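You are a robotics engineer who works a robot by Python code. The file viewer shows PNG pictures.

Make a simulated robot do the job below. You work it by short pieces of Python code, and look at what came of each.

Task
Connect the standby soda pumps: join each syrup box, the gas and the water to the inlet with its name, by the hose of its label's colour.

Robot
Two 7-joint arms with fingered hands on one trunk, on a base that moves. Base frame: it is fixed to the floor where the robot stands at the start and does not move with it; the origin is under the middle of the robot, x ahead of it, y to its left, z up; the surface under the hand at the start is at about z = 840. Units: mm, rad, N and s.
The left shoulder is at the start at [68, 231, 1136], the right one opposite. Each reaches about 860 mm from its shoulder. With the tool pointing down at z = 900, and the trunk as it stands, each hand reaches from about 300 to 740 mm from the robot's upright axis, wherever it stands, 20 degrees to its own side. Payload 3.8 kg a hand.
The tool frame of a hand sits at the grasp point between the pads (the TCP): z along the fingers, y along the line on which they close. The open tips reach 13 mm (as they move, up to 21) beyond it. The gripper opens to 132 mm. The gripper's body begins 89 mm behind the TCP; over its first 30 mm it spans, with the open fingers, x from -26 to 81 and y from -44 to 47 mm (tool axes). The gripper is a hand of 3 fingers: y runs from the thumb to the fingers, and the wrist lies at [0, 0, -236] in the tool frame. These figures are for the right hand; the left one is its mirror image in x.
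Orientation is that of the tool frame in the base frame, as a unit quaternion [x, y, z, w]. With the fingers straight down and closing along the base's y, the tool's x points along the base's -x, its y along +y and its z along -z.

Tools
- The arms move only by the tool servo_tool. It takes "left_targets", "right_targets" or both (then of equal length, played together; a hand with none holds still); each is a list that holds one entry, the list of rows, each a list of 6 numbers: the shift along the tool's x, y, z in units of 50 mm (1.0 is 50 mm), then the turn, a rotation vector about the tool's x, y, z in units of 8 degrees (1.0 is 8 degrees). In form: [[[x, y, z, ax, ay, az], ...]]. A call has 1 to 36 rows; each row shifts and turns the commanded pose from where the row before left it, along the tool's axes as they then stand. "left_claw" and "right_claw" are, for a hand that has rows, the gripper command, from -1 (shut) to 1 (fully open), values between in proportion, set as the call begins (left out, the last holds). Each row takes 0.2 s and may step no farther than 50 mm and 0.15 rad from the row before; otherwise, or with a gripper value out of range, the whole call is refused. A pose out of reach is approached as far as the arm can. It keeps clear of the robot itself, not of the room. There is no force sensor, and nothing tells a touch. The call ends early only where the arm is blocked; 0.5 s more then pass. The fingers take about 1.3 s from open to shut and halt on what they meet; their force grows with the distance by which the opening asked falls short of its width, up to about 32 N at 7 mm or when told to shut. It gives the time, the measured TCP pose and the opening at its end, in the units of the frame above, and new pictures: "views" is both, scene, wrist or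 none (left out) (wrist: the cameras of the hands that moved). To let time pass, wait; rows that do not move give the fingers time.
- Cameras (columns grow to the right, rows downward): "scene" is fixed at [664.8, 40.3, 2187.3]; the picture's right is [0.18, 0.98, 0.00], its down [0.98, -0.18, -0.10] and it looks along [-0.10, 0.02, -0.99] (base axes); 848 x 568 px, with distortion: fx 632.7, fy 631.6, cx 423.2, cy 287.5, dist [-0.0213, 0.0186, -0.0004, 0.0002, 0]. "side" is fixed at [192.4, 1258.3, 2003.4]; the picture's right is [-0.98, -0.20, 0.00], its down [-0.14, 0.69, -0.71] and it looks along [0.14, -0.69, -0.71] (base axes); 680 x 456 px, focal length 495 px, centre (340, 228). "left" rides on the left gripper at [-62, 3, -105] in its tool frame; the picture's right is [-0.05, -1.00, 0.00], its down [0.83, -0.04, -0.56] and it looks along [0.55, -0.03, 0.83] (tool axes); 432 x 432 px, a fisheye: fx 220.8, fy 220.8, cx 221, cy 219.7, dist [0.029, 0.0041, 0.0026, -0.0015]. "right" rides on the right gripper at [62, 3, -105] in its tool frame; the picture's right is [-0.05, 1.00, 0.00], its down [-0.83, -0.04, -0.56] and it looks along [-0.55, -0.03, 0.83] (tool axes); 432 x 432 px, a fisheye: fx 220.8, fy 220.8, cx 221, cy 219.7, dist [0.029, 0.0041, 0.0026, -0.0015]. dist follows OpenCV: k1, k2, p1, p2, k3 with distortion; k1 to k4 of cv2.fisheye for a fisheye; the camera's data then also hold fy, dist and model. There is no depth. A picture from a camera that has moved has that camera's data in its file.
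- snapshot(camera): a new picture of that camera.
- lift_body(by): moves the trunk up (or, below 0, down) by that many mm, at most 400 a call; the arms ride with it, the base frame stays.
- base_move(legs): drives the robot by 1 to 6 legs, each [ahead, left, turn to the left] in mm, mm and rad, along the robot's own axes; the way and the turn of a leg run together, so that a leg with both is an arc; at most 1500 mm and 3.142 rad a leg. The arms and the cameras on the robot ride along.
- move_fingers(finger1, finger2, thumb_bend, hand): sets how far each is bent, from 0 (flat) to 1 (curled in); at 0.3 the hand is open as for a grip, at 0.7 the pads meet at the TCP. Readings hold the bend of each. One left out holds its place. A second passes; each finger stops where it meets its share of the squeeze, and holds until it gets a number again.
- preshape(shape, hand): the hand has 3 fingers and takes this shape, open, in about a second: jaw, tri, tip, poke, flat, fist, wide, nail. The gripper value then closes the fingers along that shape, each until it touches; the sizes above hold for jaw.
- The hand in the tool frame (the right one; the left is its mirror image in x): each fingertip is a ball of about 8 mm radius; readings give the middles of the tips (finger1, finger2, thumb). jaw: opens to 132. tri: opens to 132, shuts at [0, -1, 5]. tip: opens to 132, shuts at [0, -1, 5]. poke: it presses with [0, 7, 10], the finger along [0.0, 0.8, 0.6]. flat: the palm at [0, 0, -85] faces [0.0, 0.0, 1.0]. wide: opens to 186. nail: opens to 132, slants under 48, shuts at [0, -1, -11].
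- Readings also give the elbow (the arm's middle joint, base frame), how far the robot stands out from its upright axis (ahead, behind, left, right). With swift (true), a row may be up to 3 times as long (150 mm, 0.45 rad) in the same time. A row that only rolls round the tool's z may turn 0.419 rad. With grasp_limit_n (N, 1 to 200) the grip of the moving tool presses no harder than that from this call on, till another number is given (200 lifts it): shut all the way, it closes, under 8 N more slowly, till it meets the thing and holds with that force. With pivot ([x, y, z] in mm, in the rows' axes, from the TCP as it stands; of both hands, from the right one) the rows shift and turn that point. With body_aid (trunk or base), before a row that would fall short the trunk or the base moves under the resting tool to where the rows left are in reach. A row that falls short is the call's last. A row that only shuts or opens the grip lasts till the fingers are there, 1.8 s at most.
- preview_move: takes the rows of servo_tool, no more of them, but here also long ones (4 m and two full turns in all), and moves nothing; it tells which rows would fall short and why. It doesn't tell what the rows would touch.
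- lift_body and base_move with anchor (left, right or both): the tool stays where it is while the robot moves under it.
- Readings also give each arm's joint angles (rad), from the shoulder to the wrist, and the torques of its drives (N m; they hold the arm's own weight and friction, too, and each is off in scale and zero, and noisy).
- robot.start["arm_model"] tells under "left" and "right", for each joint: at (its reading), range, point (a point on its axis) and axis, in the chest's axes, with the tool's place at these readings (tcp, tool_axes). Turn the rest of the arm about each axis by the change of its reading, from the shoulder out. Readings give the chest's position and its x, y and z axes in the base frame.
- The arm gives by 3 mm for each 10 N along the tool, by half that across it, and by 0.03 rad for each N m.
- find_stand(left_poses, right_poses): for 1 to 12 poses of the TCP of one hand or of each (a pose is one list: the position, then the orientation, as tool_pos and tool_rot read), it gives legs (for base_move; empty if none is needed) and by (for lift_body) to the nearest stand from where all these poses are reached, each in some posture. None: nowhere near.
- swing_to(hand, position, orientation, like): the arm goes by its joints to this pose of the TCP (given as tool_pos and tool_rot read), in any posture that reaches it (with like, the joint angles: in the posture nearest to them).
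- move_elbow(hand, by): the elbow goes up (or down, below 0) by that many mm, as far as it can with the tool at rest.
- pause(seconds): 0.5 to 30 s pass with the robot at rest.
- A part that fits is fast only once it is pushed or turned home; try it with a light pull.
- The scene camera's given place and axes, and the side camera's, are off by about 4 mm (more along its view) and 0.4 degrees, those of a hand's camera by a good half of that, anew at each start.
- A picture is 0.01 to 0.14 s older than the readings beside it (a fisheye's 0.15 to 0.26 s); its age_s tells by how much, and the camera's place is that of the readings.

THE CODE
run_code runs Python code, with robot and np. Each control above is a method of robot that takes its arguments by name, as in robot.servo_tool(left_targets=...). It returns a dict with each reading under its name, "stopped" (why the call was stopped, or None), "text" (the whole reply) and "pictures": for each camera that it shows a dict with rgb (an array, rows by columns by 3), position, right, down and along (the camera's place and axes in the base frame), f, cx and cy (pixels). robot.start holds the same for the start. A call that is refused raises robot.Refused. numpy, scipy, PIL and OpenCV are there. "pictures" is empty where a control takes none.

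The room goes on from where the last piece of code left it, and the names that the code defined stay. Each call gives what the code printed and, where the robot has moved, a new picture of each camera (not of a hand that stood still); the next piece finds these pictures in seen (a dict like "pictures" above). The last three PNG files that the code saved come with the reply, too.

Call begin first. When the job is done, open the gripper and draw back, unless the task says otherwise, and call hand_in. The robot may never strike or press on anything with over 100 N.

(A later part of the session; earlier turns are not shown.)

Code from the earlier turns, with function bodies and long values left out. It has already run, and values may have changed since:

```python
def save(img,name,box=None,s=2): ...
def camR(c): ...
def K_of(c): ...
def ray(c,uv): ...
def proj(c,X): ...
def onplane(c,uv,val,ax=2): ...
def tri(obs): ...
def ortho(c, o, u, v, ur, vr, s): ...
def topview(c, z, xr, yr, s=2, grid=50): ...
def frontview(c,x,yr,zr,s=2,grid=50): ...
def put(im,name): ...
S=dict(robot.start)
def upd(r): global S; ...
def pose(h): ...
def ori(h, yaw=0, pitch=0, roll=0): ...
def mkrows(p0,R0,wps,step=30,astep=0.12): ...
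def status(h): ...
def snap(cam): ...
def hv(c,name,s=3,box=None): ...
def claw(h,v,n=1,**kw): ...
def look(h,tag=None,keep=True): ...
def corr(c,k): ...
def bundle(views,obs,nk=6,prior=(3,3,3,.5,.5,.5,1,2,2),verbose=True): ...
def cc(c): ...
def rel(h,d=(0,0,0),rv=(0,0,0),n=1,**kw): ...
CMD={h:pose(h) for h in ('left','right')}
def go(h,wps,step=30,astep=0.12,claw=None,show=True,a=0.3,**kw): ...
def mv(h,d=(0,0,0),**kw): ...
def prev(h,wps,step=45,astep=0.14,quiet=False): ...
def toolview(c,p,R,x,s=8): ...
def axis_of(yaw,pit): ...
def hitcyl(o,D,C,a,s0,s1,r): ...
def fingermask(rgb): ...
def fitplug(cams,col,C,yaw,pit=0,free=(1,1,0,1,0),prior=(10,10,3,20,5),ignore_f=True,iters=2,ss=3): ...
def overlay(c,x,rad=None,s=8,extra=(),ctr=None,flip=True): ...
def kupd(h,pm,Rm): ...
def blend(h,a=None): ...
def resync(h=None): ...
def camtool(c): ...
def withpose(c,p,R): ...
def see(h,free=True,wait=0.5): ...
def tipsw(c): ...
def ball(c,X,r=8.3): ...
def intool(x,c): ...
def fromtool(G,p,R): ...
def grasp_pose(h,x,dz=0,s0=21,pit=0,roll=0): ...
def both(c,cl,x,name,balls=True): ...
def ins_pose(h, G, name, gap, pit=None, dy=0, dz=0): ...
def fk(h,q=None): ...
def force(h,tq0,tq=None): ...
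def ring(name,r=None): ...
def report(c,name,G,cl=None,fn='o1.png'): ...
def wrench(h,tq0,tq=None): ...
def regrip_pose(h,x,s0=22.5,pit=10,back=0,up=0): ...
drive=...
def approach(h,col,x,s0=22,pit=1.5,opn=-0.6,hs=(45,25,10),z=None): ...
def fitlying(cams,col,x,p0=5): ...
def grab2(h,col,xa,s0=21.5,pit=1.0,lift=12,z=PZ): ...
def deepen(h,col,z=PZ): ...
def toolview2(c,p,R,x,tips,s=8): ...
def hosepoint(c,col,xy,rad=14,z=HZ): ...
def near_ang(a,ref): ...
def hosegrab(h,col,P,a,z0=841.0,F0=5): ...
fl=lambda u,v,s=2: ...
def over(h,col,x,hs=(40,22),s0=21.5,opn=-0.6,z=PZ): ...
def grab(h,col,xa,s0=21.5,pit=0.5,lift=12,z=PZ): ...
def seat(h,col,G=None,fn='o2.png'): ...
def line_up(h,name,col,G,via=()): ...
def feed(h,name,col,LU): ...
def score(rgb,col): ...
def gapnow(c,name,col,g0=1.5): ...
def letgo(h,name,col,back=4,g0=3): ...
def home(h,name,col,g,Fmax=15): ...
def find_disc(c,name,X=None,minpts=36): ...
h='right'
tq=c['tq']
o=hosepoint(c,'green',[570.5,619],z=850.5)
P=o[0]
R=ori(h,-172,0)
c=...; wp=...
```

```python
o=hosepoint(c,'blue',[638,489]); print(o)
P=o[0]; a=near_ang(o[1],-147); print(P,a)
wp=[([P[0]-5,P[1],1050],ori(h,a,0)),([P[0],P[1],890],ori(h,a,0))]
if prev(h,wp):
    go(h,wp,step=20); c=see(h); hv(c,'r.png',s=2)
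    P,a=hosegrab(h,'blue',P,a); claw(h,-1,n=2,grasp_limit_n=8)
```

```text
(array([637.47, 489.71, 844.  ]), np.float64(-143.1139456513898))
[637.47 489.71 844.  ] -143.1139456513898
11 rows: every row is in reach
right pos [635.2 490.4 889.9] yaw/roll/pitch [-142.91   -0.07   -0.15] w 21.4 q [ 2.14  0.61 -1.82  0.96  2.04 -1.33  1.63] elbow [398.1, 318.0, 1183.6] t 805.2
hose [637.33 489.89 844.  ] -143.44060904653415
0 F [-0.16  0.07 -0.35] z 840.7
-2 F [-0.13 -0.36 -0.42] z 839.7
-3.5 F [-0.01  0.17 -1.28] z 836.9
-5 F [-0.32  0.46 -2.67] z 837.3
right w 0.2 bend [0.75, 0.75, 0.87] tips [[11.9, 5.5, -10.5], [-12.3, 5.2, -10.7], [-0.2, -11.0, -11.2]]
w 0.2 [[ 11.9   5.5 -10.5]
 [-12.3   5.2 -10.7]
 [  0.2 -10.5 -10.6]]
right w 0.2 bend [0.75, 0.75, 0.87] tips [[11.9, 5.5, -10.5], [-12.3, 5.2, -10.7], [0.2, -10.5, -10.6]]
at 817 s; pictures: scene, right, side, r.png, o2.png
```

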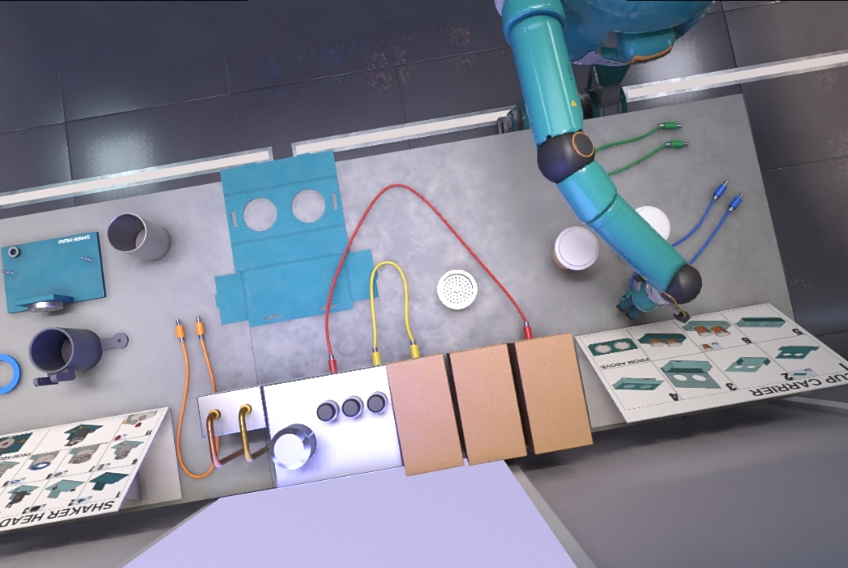

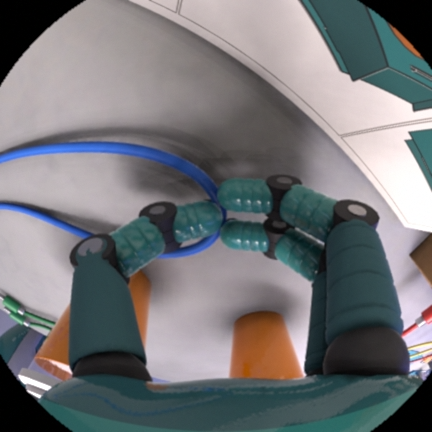

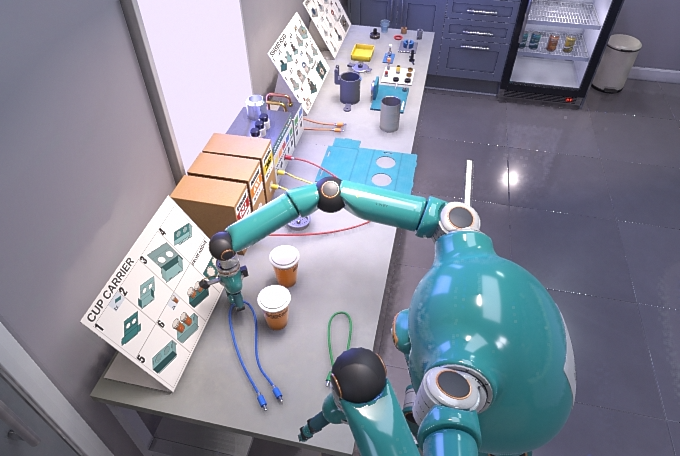

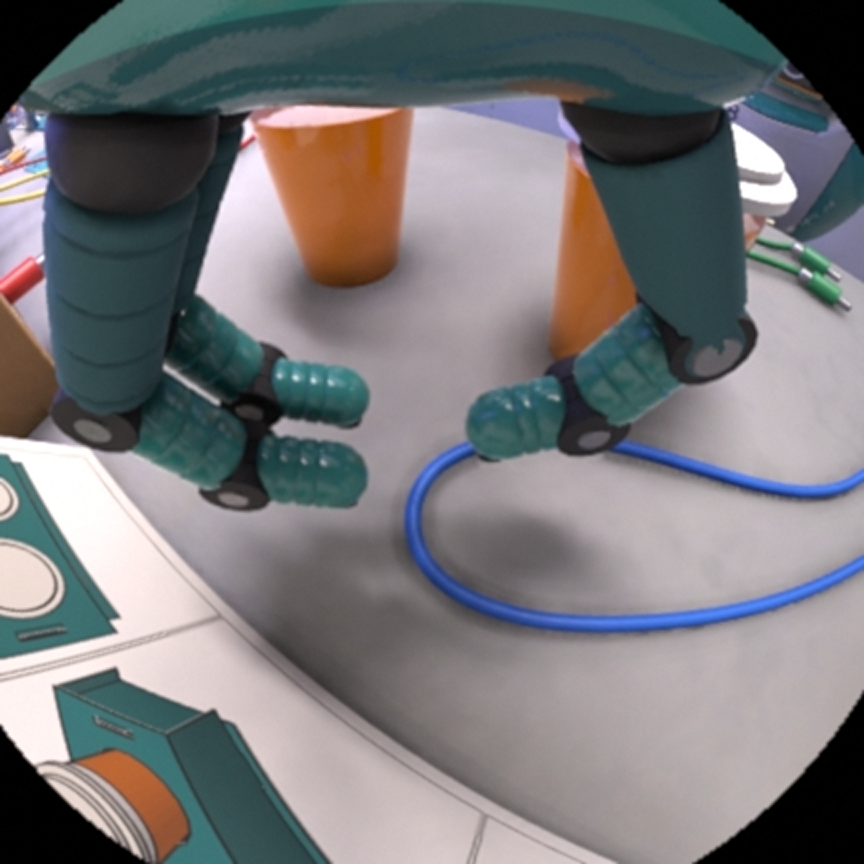

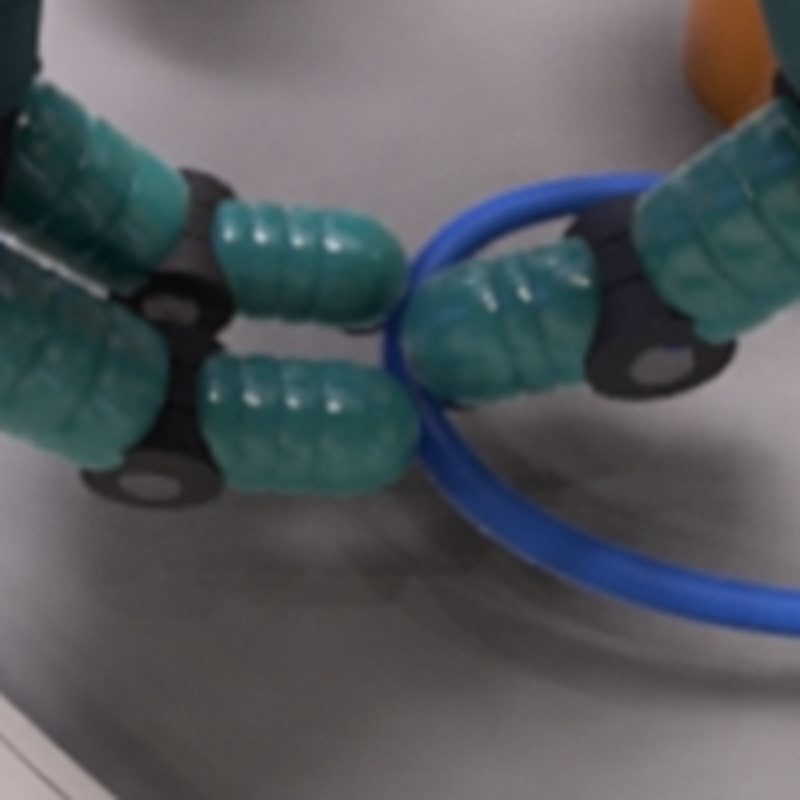

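```python
import inspect,time
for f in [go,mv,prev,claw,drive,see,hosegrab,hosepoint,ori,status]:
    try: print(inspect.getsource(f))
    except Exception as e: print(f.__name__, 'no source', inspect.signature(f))
status()
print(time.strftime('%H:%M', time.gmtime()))
```

```text
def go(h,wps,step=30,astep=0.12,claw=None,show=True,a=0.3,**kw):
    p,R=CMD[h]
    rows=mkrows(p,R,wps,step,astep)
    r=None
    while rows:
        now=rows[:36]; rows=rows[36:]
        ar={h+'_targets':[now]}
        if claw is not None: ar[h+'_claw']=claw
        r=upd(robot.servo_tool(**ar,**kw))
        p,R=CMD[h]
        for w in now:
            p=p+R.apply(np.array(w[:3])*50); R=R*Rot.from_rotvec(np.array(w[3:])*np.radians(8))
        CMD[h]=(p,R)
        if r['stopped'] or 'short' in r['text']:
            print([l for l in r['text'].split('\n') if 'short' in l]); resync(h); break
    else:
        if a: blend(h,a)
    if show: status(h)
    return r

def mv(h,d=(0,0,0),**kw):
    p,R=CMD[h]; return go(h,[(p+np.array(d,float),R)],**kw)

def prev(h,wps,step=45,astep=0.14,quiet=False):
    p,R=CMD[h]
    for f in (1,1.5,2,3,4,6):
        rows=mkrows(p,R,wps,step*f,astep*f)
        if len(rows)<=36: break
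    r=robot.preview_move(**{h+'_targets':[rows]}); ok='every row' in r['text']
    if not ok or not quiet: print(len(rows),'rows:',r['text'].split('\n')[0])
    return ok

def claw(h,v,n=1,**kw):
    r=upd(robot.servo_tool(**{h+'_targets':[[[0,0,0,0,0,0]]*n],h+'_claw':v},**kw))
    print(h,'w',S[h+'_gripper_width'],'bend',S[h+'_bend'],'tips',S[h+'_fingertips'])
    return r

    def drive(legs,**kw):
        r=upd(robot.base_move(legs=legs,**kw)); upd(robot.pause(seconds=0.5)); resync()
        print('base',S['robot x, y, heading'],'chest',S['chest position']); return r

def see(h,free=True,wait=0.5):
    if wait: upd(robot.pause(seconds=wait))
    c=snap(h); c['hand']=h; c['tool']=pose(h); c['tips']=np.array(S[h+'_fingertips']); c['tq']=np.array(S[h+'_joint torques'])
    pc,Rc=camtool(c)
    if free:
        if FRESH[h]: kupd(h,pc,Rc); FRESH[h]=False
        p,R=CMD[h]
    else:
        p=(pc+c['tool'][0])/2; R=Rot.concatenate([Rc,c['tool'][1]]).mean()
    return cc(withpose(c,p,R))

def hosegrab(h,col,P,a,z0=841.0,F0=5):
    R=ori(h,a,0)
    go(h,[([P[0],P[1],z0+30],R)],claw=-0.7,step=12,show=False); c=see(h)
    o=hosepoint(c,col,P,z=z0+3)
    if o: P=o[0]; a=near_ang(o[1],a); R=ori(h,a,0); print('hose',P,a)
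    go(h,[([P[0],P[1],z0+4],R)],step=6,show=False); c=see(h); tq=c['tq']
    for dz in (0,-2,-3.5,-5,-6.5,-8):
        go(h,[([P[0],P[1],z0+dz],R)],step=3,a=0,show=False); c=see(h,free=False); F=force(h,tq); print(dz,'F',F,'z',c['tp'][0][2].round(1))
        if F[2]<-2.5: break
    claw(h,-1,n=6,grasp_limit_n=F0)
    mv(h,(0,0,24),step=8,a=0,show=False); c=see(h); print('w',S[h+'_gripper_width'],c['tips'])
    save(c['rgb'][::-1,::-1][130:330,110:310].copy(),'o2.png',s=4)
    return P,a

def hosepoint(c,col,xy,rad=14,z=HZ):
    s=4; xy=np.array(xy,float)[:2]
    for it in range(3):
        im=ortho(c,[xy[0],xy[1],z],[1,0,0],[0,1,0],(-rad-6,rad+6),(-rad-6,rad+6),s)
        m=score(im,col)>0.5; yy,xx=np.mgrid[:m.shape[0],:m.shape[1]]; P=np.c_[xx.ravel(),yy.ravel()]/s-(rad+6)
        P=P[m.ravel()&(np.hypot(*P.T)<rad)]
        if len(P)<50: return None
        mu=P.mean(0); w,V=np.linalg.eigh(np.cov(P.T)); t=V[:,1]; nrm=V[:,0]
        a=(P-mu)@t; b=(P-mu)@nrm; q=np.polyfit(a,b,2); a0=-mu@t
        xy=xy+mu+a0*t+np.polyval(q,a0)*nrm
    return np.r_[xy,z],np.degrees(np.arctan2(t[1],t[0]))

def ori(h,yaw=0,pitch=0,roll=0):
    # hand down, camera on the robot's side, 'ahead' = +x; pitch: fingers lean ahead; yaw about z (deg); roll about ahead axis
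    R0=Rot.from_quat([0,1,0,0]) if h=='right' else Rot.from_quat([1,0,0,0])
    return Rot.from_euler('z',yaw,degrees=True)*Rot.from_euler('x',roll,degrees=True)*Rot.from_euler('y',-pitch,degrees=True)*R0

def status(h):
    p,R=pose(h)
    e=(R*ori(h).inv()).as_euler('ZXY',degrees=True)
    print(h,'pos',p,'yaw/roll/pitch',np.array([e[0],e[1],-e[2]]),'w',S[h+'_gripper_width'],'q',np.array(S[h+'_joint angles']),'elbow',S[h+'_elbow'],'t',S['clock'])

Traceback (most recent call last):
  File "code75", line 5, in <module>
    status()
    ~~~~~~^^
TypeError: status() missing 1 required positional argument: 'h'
at 817 s; pictures: none, as the robot has not moved
```

```python
h='right'
status(h); print(CMD[h][0], S['chest position'], S['robot x, y, heading'])
p,R=CMD[h]
R1=ori(h,-143.4,0)
prev(h,[([620,560,950],R1),([570,640,1080],R1),([460,640,1200],R1)])
c=snap('scene'); save(c['rgb'],'o1.png',s=2) 
c=snap('side'); save(c['rgb'],'o2.png',s=2)
```

```text
right pos [637.5 491.  859.1] yaw/roll/pitch [-143.53    0.07    0.14] w 0.2 q [ 2.09  0.58 -1.84  0.93  2.03 -1.29  1.63] elbow [400.7, 326.6, 1169.5] t 817.1
[637.33 489.89 860.  ] [33.1, 573.8, 1111.7] [3.2, 574.1, -0.0]
11 rows: every row is in reach
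at 817 s; pictures: scene, side, o1.png, o2.png
```

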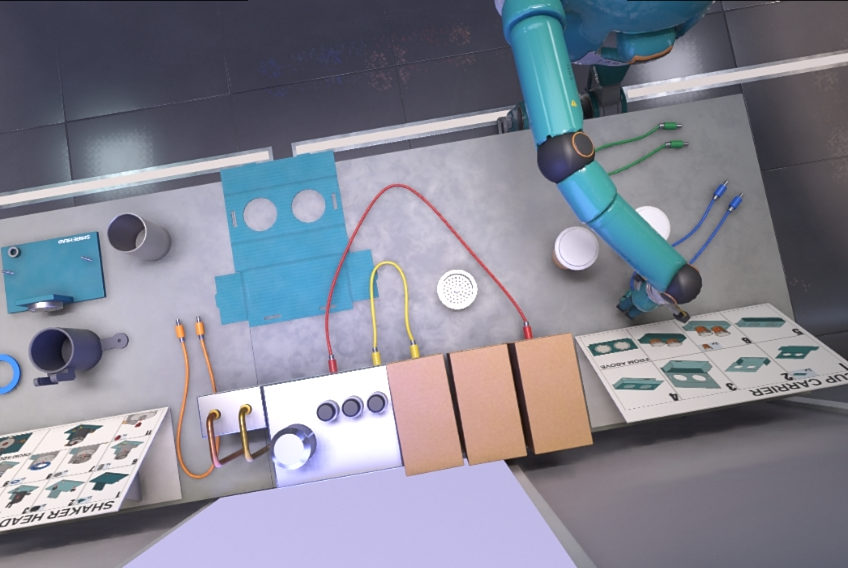

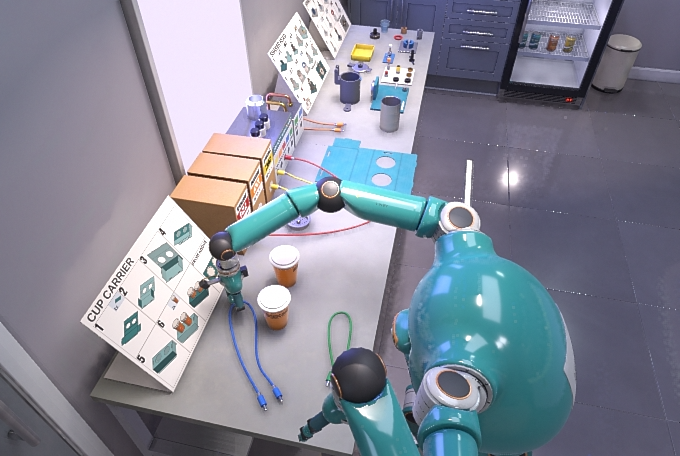

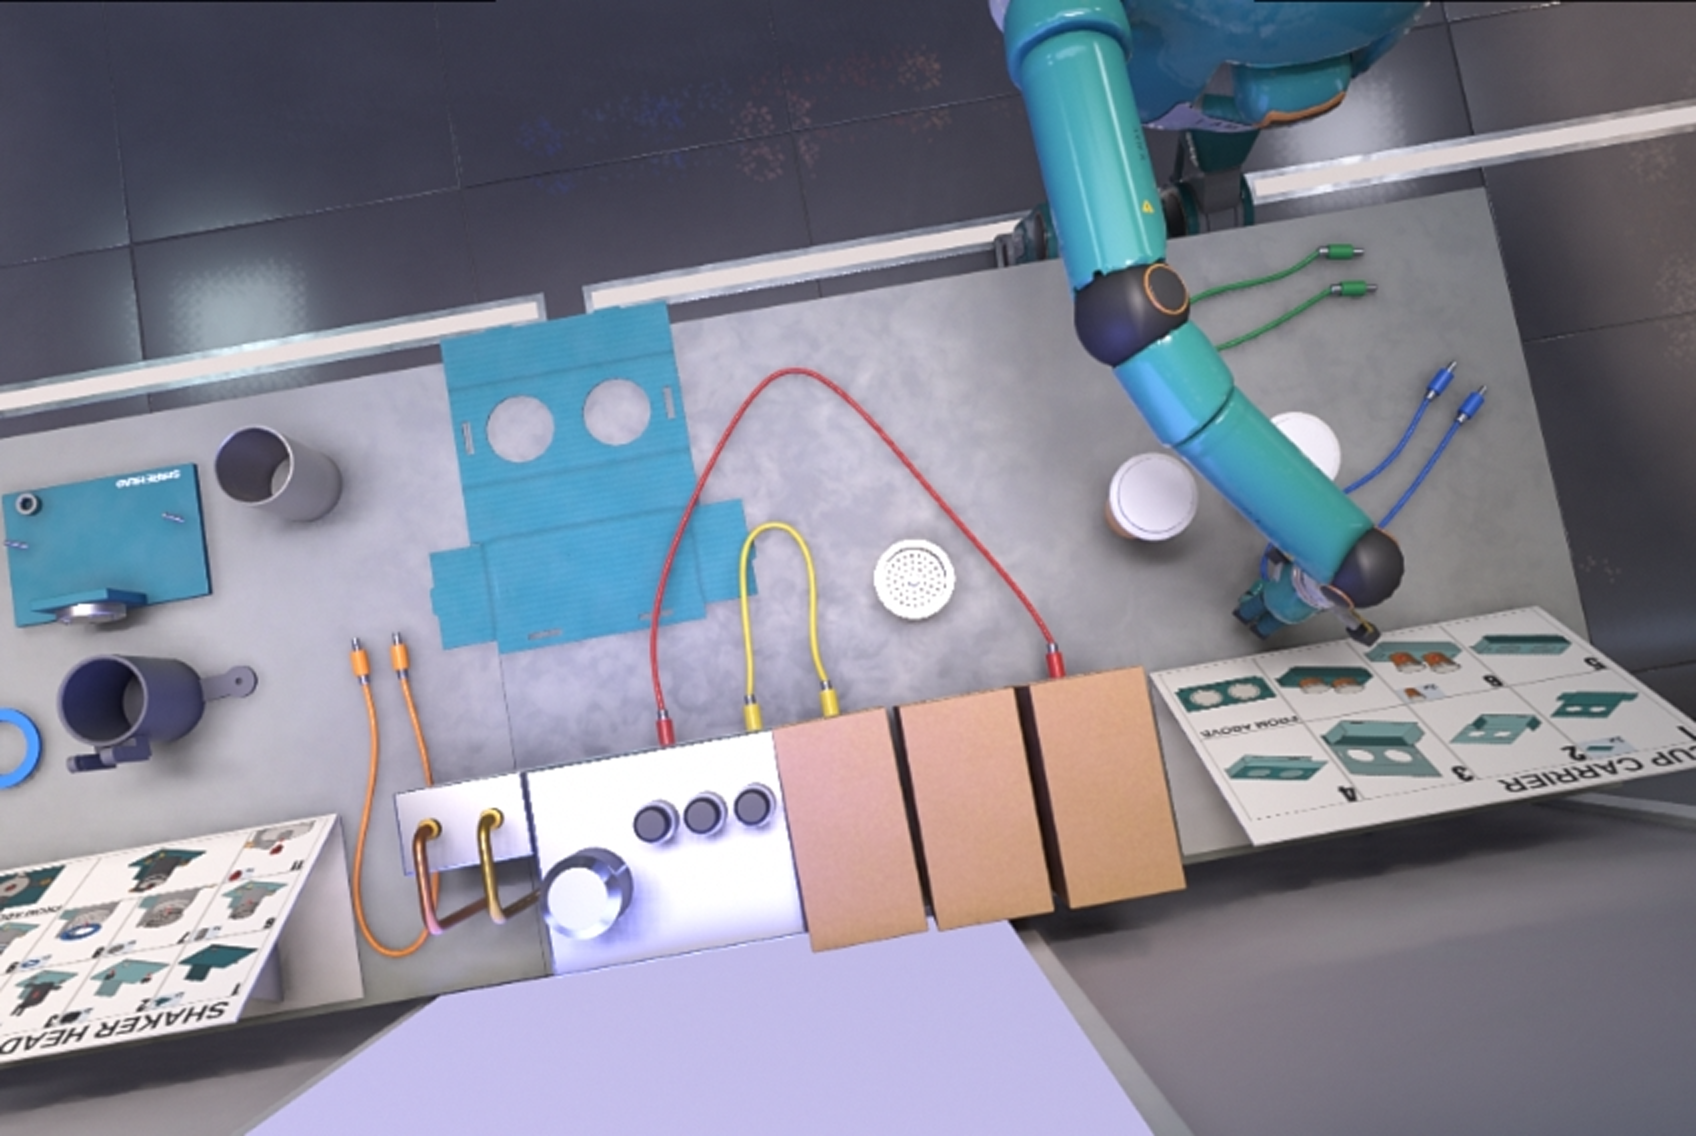

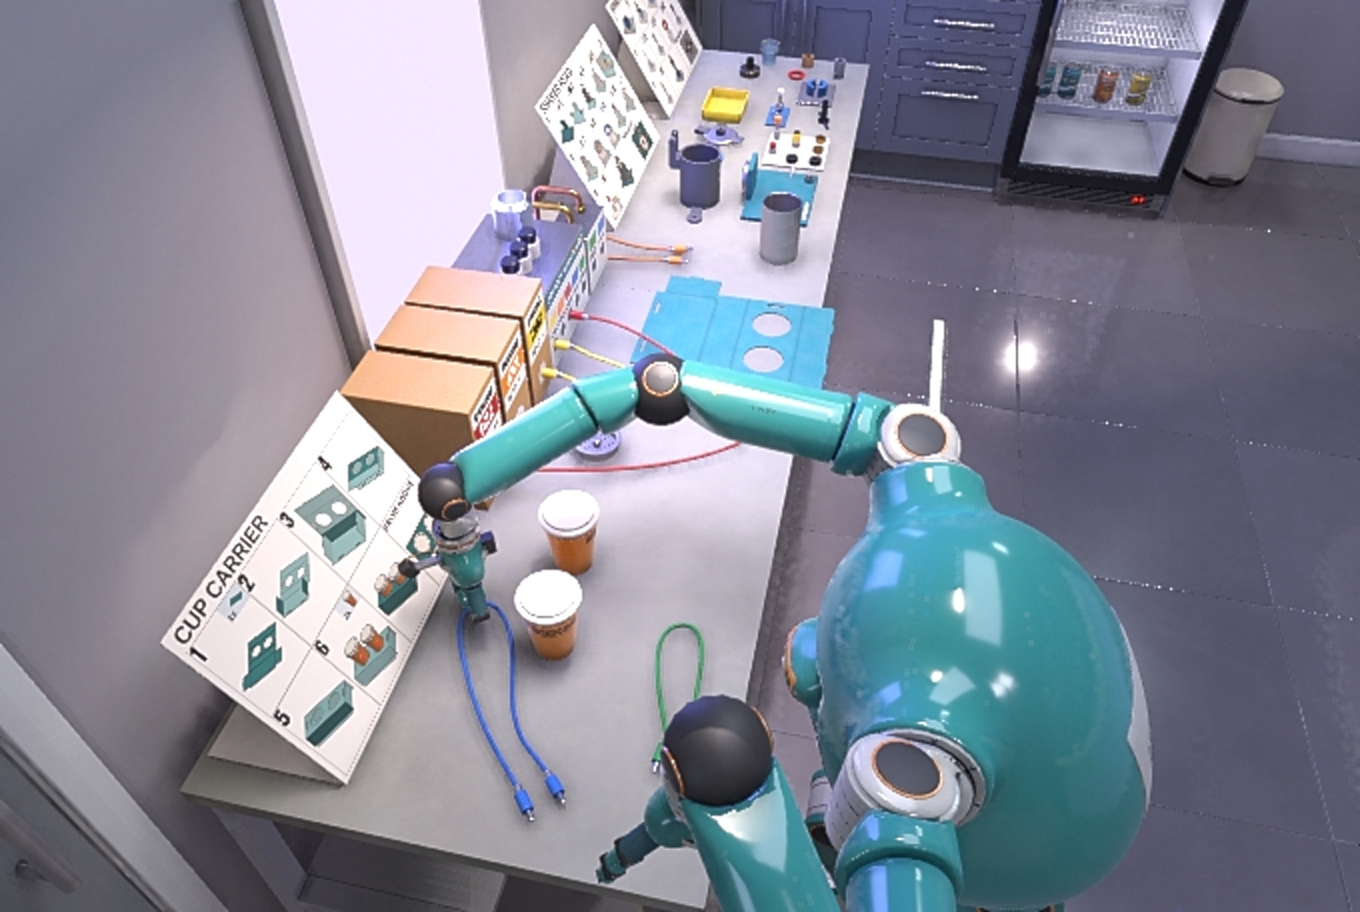

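```python
go(h,[([620,560,950],R1),([570,640,1080],R1)],step=12)
c=see(h); print(c['tips'])
c2=snap('side'); save(c2['rgb'],'o2.png',box=(120,150,420,456),s=3)
```

```text
right pos [ 570.   641.6 1080. ] yaw/roll/pitch [-143.53    0.07    0.14] w 0.2 q [ 2.44  0.3  -1.68  0.63  2.15 -1.71  1.76] elbow [355.9, 444.1, 1259.8] t 822.5
[[ 12.    6.3 -10.1]
 [-12.3   5.2 -10.7]
 [  0.2 -10.5 -10.6]]
at 824 s; pictures: scene, right, side, o2.png
```

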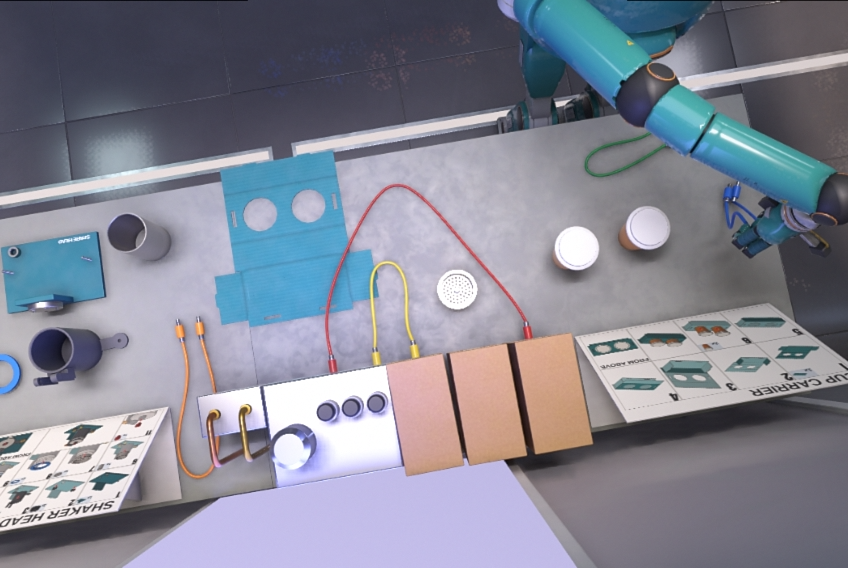

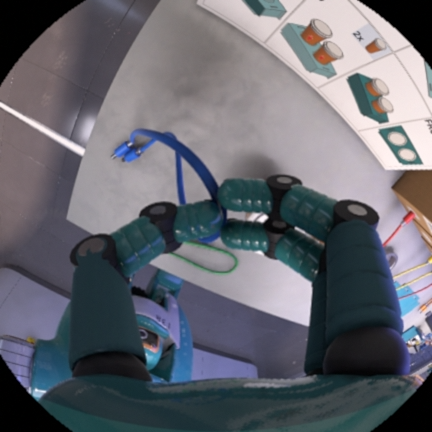

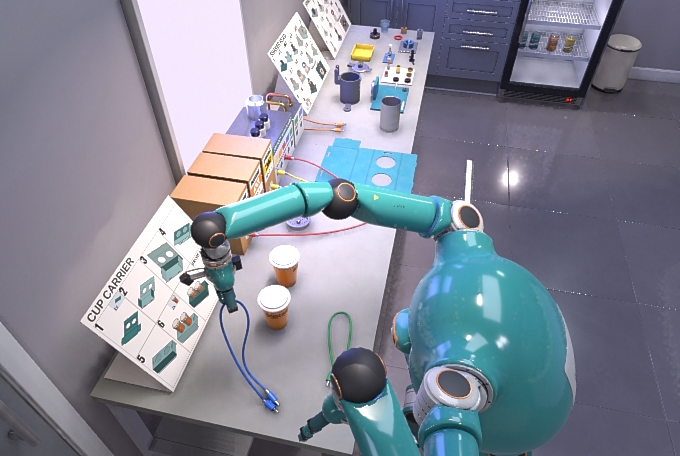

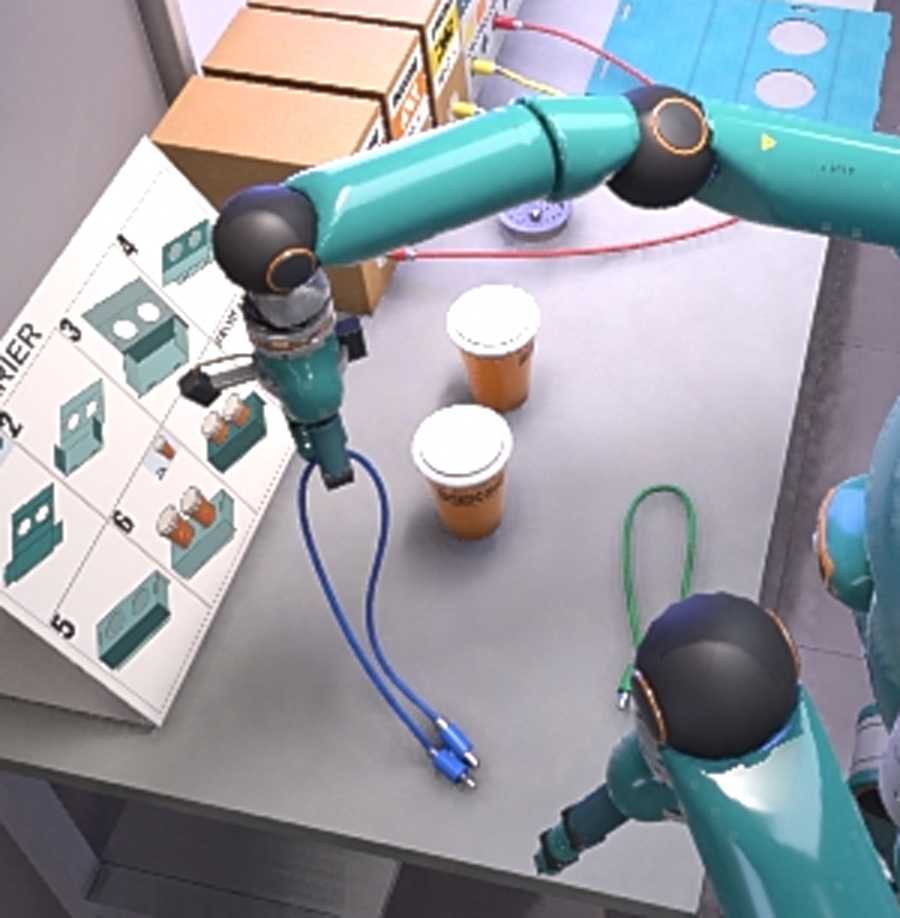

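```python
wp=[([490,660,1180],R1),([440,650,1215],R1)]
if prev(h,wp):
    go(h,wp,step=10)
c=see(h); print(c['tips'])
c2=snap('side'); save(c2['rgb'],'o2.png',box=(120,150,420,456),s=3)
print(robot.start['arm_model']['right'])
```

```text
5 rows: every row is in reach
right pos [ 441.7  651.3 1215. ] yaw/roll/pitch [-143.53    0.11    0.04] w 0.2 q [ 2.74  0.47 -1.59  0.98  2.34 -1.83  2.06] elbow [297.7, 402.2, 1355.6] t 828.1
[[ 12.    6.3 -10.1]
 [-12.3   5.2 -10.7]
 [  0.2 -10.5 -10.6]]
{'at': [1.91201, 0.95435, -1.01247, 2.16892, 1.83347, -1.74742, 0.10908], 'range': [[-1.15192, 2.96706], [-0.40143, 2.56563], [-2.56563, 2.56563], [0.03491, 2.51327], [-2.86234, 2.86234], [-2.00713, 2.00713], [-3.00197, 3.00197]], 'point': [[20.0, -173.9, 0.0], [39.2, -234.9, 26.0], [111.5, -283.5, 67.9], [289.4, -372.2, 178.9], [297.1, -277.2, 208.5], [263.6, -79.2, 233.2], [284.8, -79.2, 182.4]], 'axis': [[0.0, -0.9553, 0.2955], [0.3346, -0.2785, -0.9003], [0.7477, -0.503, 0.4335], [-0.5876, -0.1972, 0.7847], [-0.1654, 0.9786, 0.122], [0.9175, 0.1073, 0.383], [0.3852, 0.0006, -0.9228]], 'slides': [False, False, False, False, False, False, False], 'tcp': [354.7, -79.1, 15.1], 'tool_axes': [[-0.9228, 0.0015, -0.3852], [0.0012, 1.0, 0.0011], [0.3852, 0.0006, -0.9228]]}
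at 830 s; pictures: scene, right, side, o2.png
```

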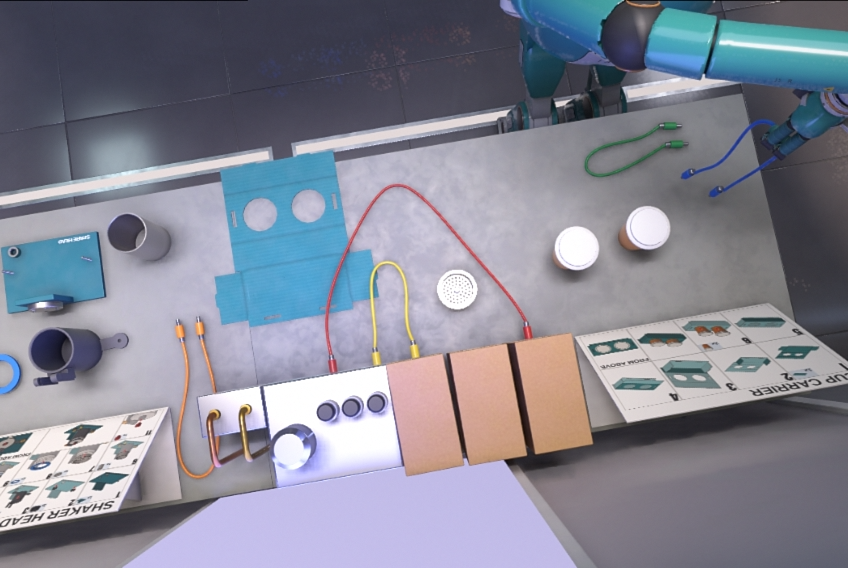

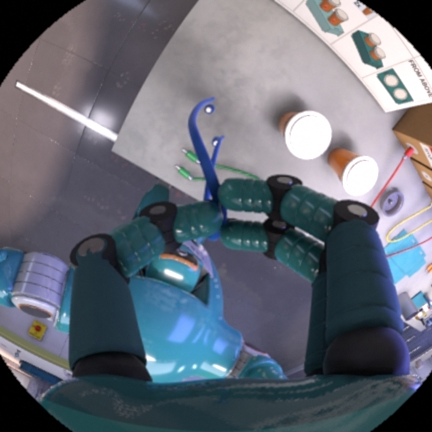

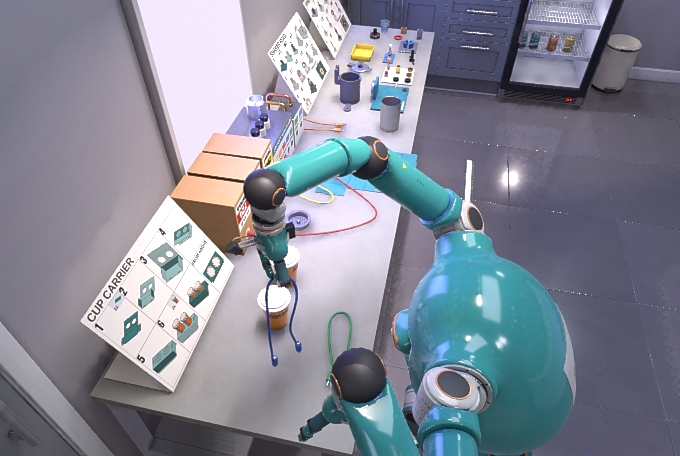

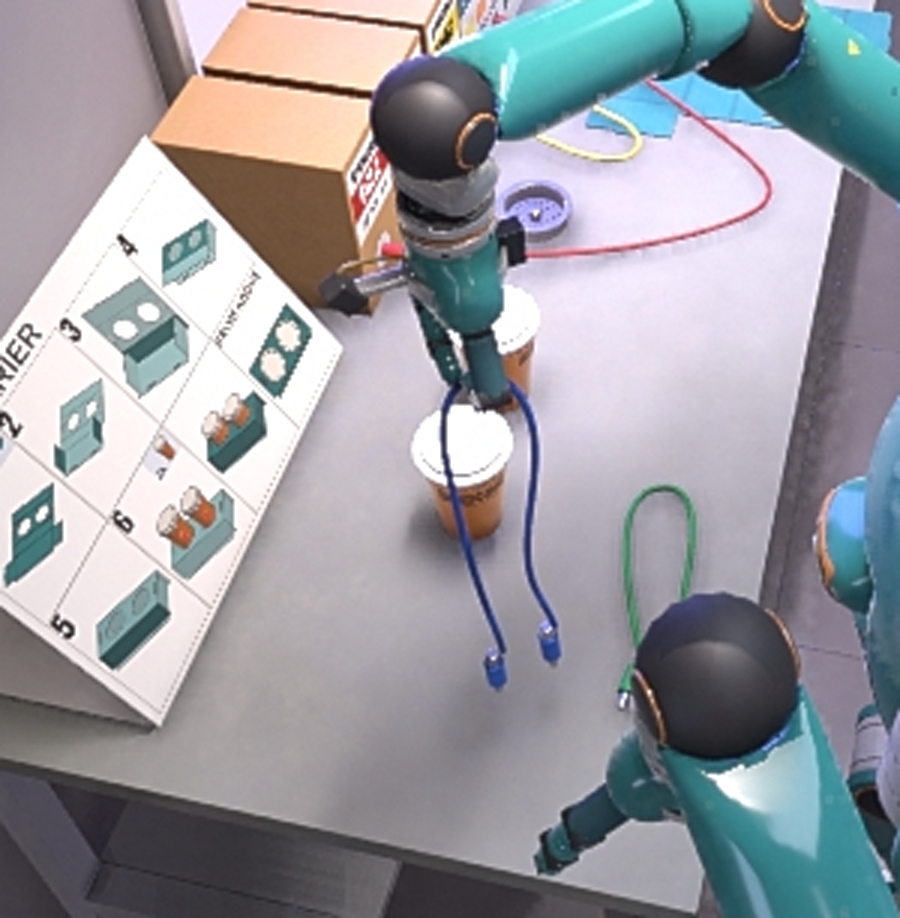

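```python
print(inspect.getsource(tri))
cs=snap('scene'); cd=snap('side')
print(tri([cs,cd],[(684,175),(299,350)]), tri([cs,cd],[(713,193),(275,364)]))
```

```text
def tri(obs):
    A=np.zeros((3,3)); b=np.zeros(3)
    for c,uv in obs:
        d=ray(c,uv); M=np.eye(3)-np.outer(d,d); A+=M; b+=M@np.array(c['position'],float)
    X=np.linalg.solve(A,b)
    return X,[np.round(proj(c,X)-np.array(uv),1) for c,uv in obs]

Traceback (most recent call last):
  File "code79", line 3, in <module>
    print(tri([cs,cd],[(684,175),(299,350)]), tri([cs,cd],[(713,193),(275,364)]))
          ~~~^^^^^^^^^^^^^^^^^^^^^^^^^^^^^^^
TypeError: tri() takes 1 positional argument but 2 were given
at 835 s; pictures: none, as the robot has not moved
```

```python
try:
    print(tri([(cc(cs),(684,175)),(cc(cd),(299,350))]), tri([(cc(cs),(713,193)),(cc(cd),(275,364))]))
except Exception as e: print(e)
wp=[([395,560,1225],ori(h,-90,0)),([390,480,1225],ori(h,0,0)),([390,440,1225],ori(h,90,0,-15))]
prev(h,wp)
```

```text
'hand'
31 rows: every row is in reach
at 839 s; pictures: scene, side
```

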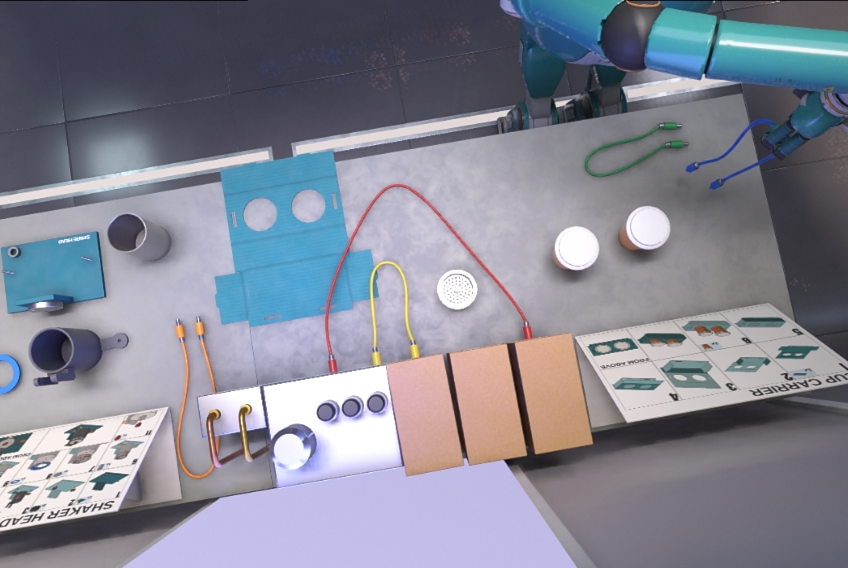

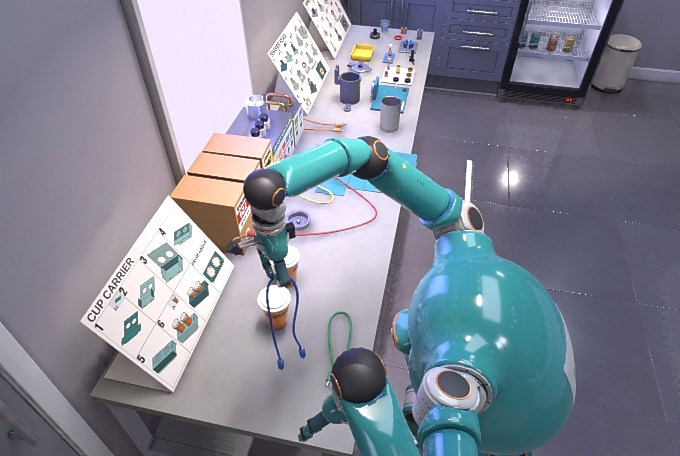

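```python
print(tri([(cs,(689,170)),(cd,(303,356))]), tri([(cs,(713,187)),(cd,(281,367))]))
go(h,[([385,650,1225],R1)],step=8)
go(h,[([380,560,1225],ori(h,-90,0)),([380,480,1225],ori(h,0,0)),([380,440,1225],ori(h,90,0,-15))],step=8,astep=0.07)
c=see(h); print(c['tips'])
```

```text
(array([404.56, 648.76, 918.18]), [array([1.4, 2.2]), array([ 2.1, -0.4])]) (array([448.76, 689.05, 919.32]), [array([1.6, 2.2]), array([ 2.2, -0.3])])
right pos [ 385.1  651.5 1224.6] yaw/roll/pitch [-143.53    0.11    0.04] w 0.2 q [ 2.78  0.55 -1.5   1.19  2.38 -1.8   2.23] elbow [289.4, 379.0, 1372.6] t 844.6
right pos [ 379.4  440.8 1225.5] yaw/roll/pitch [ 89.88 -14.95  -0.31] w 0.2 q [ 2.57  1.19 -1.14  1.88  2.12 -1.91 -1.75] elbow [275.9, 176.1, 1325.7] t 858.3
[[ 12.    6.3 -10.1]
 [-12.3   5.2 -10.7]
 [ -0.1 -10.1 -10.5]]
at 860 s; pictures: scene, right, side
```

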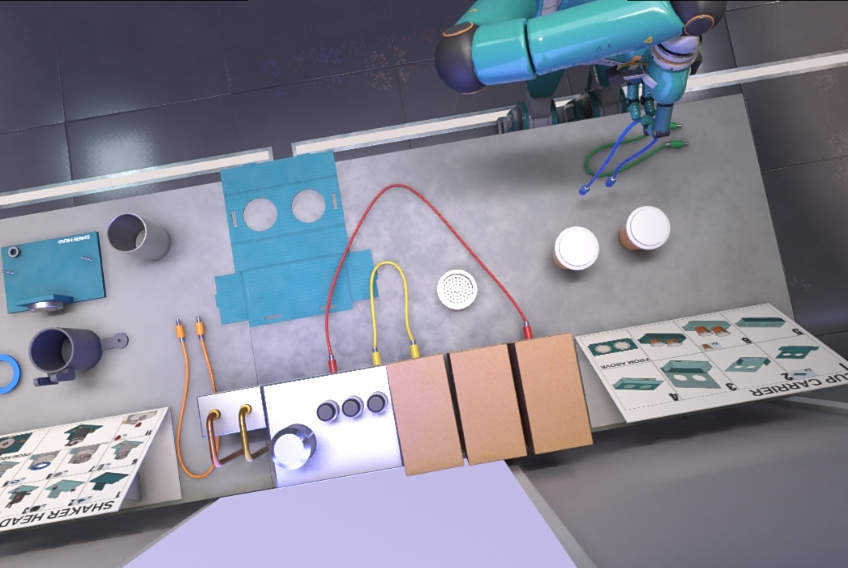

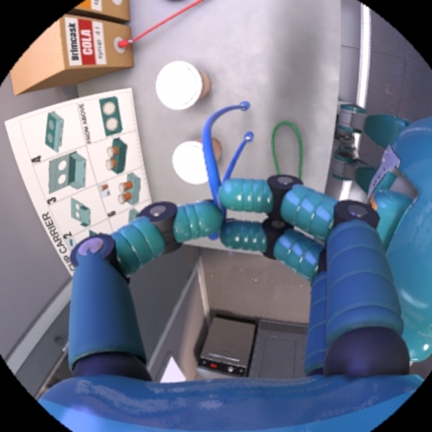

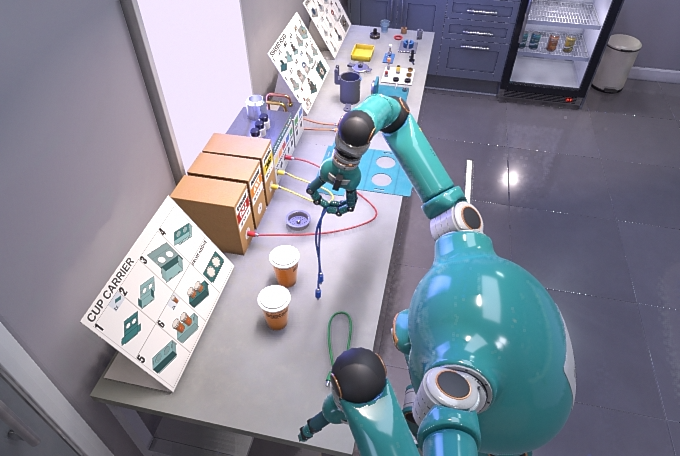

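```python
drive([[0,-300,0]]); status(h)
drive([[0,-424,0]]); status(h)
c=see(h); print(c['tips'])
```

```text
base [-0.9, 273.8, -0.002] chest [32.3, 275.3, 1110.5]
right pos [ 378.9  141.3 1223.2] yaw/roll/pitch [ 89.79 -14.94  -0.3 ] w 0.2 q [ 2.57  1.19 -1.14  1.88  2.12 -1.91 -1.75] elbow [274.0, -125.0, 1322.8] t 866.2
base [2.2, -153.6, -0.004] chest [31.3, -153.9, 1110.8]
right pos [ 376.5 -288.8 1224.9] yaw/roll/pitch [ 89.62 -15.02  -0.19] w 0.2 q [ 2.57  1.19 -1.14  1.88  2.12 -1.91 -1.75] elbow [271.4, -554.5, 1323.5] t 872.2
[[ 12.    6.3 -10.1]
 [-12.3   5.2 -10.7]
 [ -0.1 -10.1 -10.5]]
at 874 s; pictures: scene, right, left, side
```

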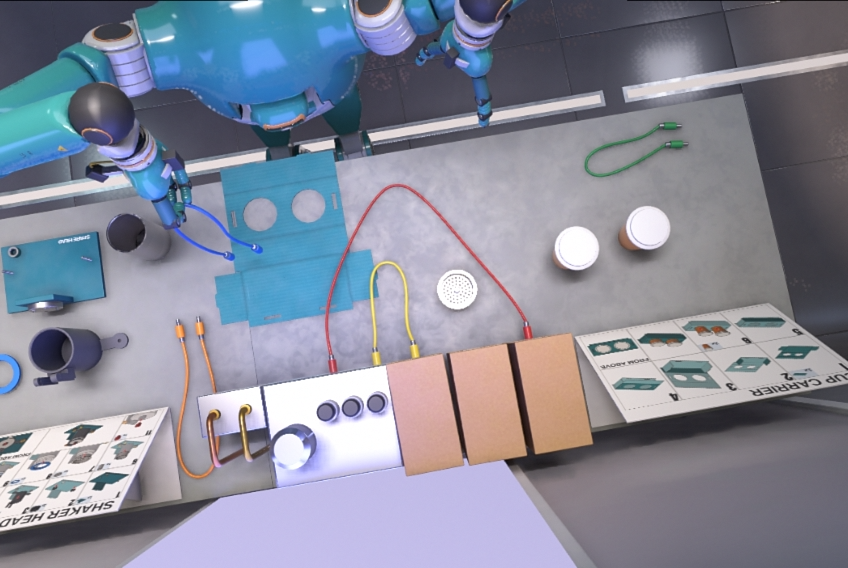

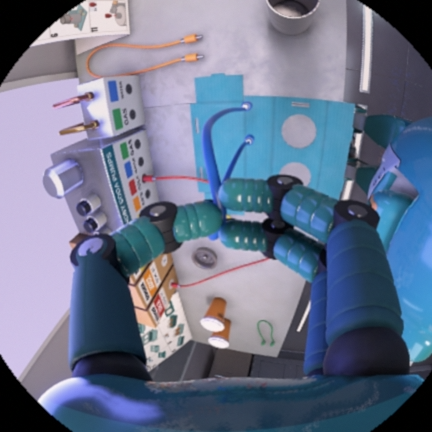

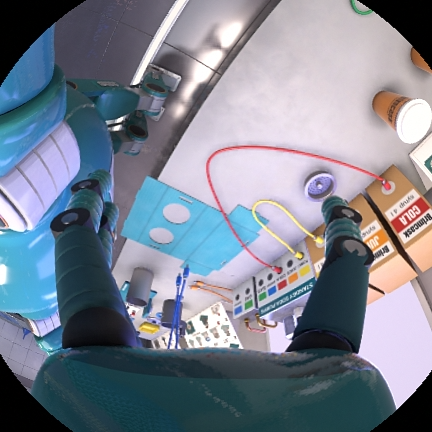

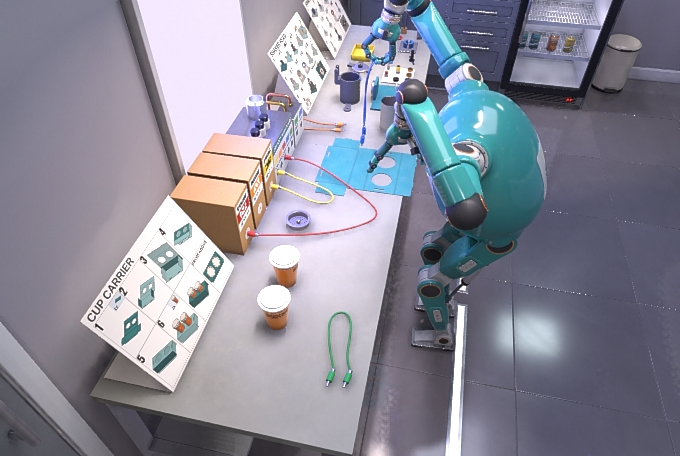

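```python
cs=snap('scene')
print(tri([(cs,(232,257)),(c,(247,105))]), tri([(cs,(260,249)),(c,(250,139))]))
R2=ori(h,90,0,-15)
wp=[([520,-285,1205],R2),([590,-285,1190],R2)]
if prev(h,wp): go(h,wp,step=8)
c=see(h,wait=2); cs=snap('scene'); save(cs['rgb'],'o1.png',box=(100,220,400,420),s=4)
```

```text
(array([ 408.16, -312.35,  908.75]), [array([-1.3,  1.7]), array([1.7, 1.7])]) (array([ 403.41, -250.5 ,  915.81]), [array([-0.8,  1.5]), array([1.4, 1.1])])
6 rows: every row is in reach
right pos [ 591.4 -283.5 1191.2] yaw/roll/pitch [ 90.19 -14.79  -0.19] w 0.2 q [ 2.41  0.9  -1.34  1.16  1.78 -1.79 -2.33] elbow [339.3, -472.8, 1297.2] t 884.8
at 889 s; pictures: scene, right, side, o1.png
```

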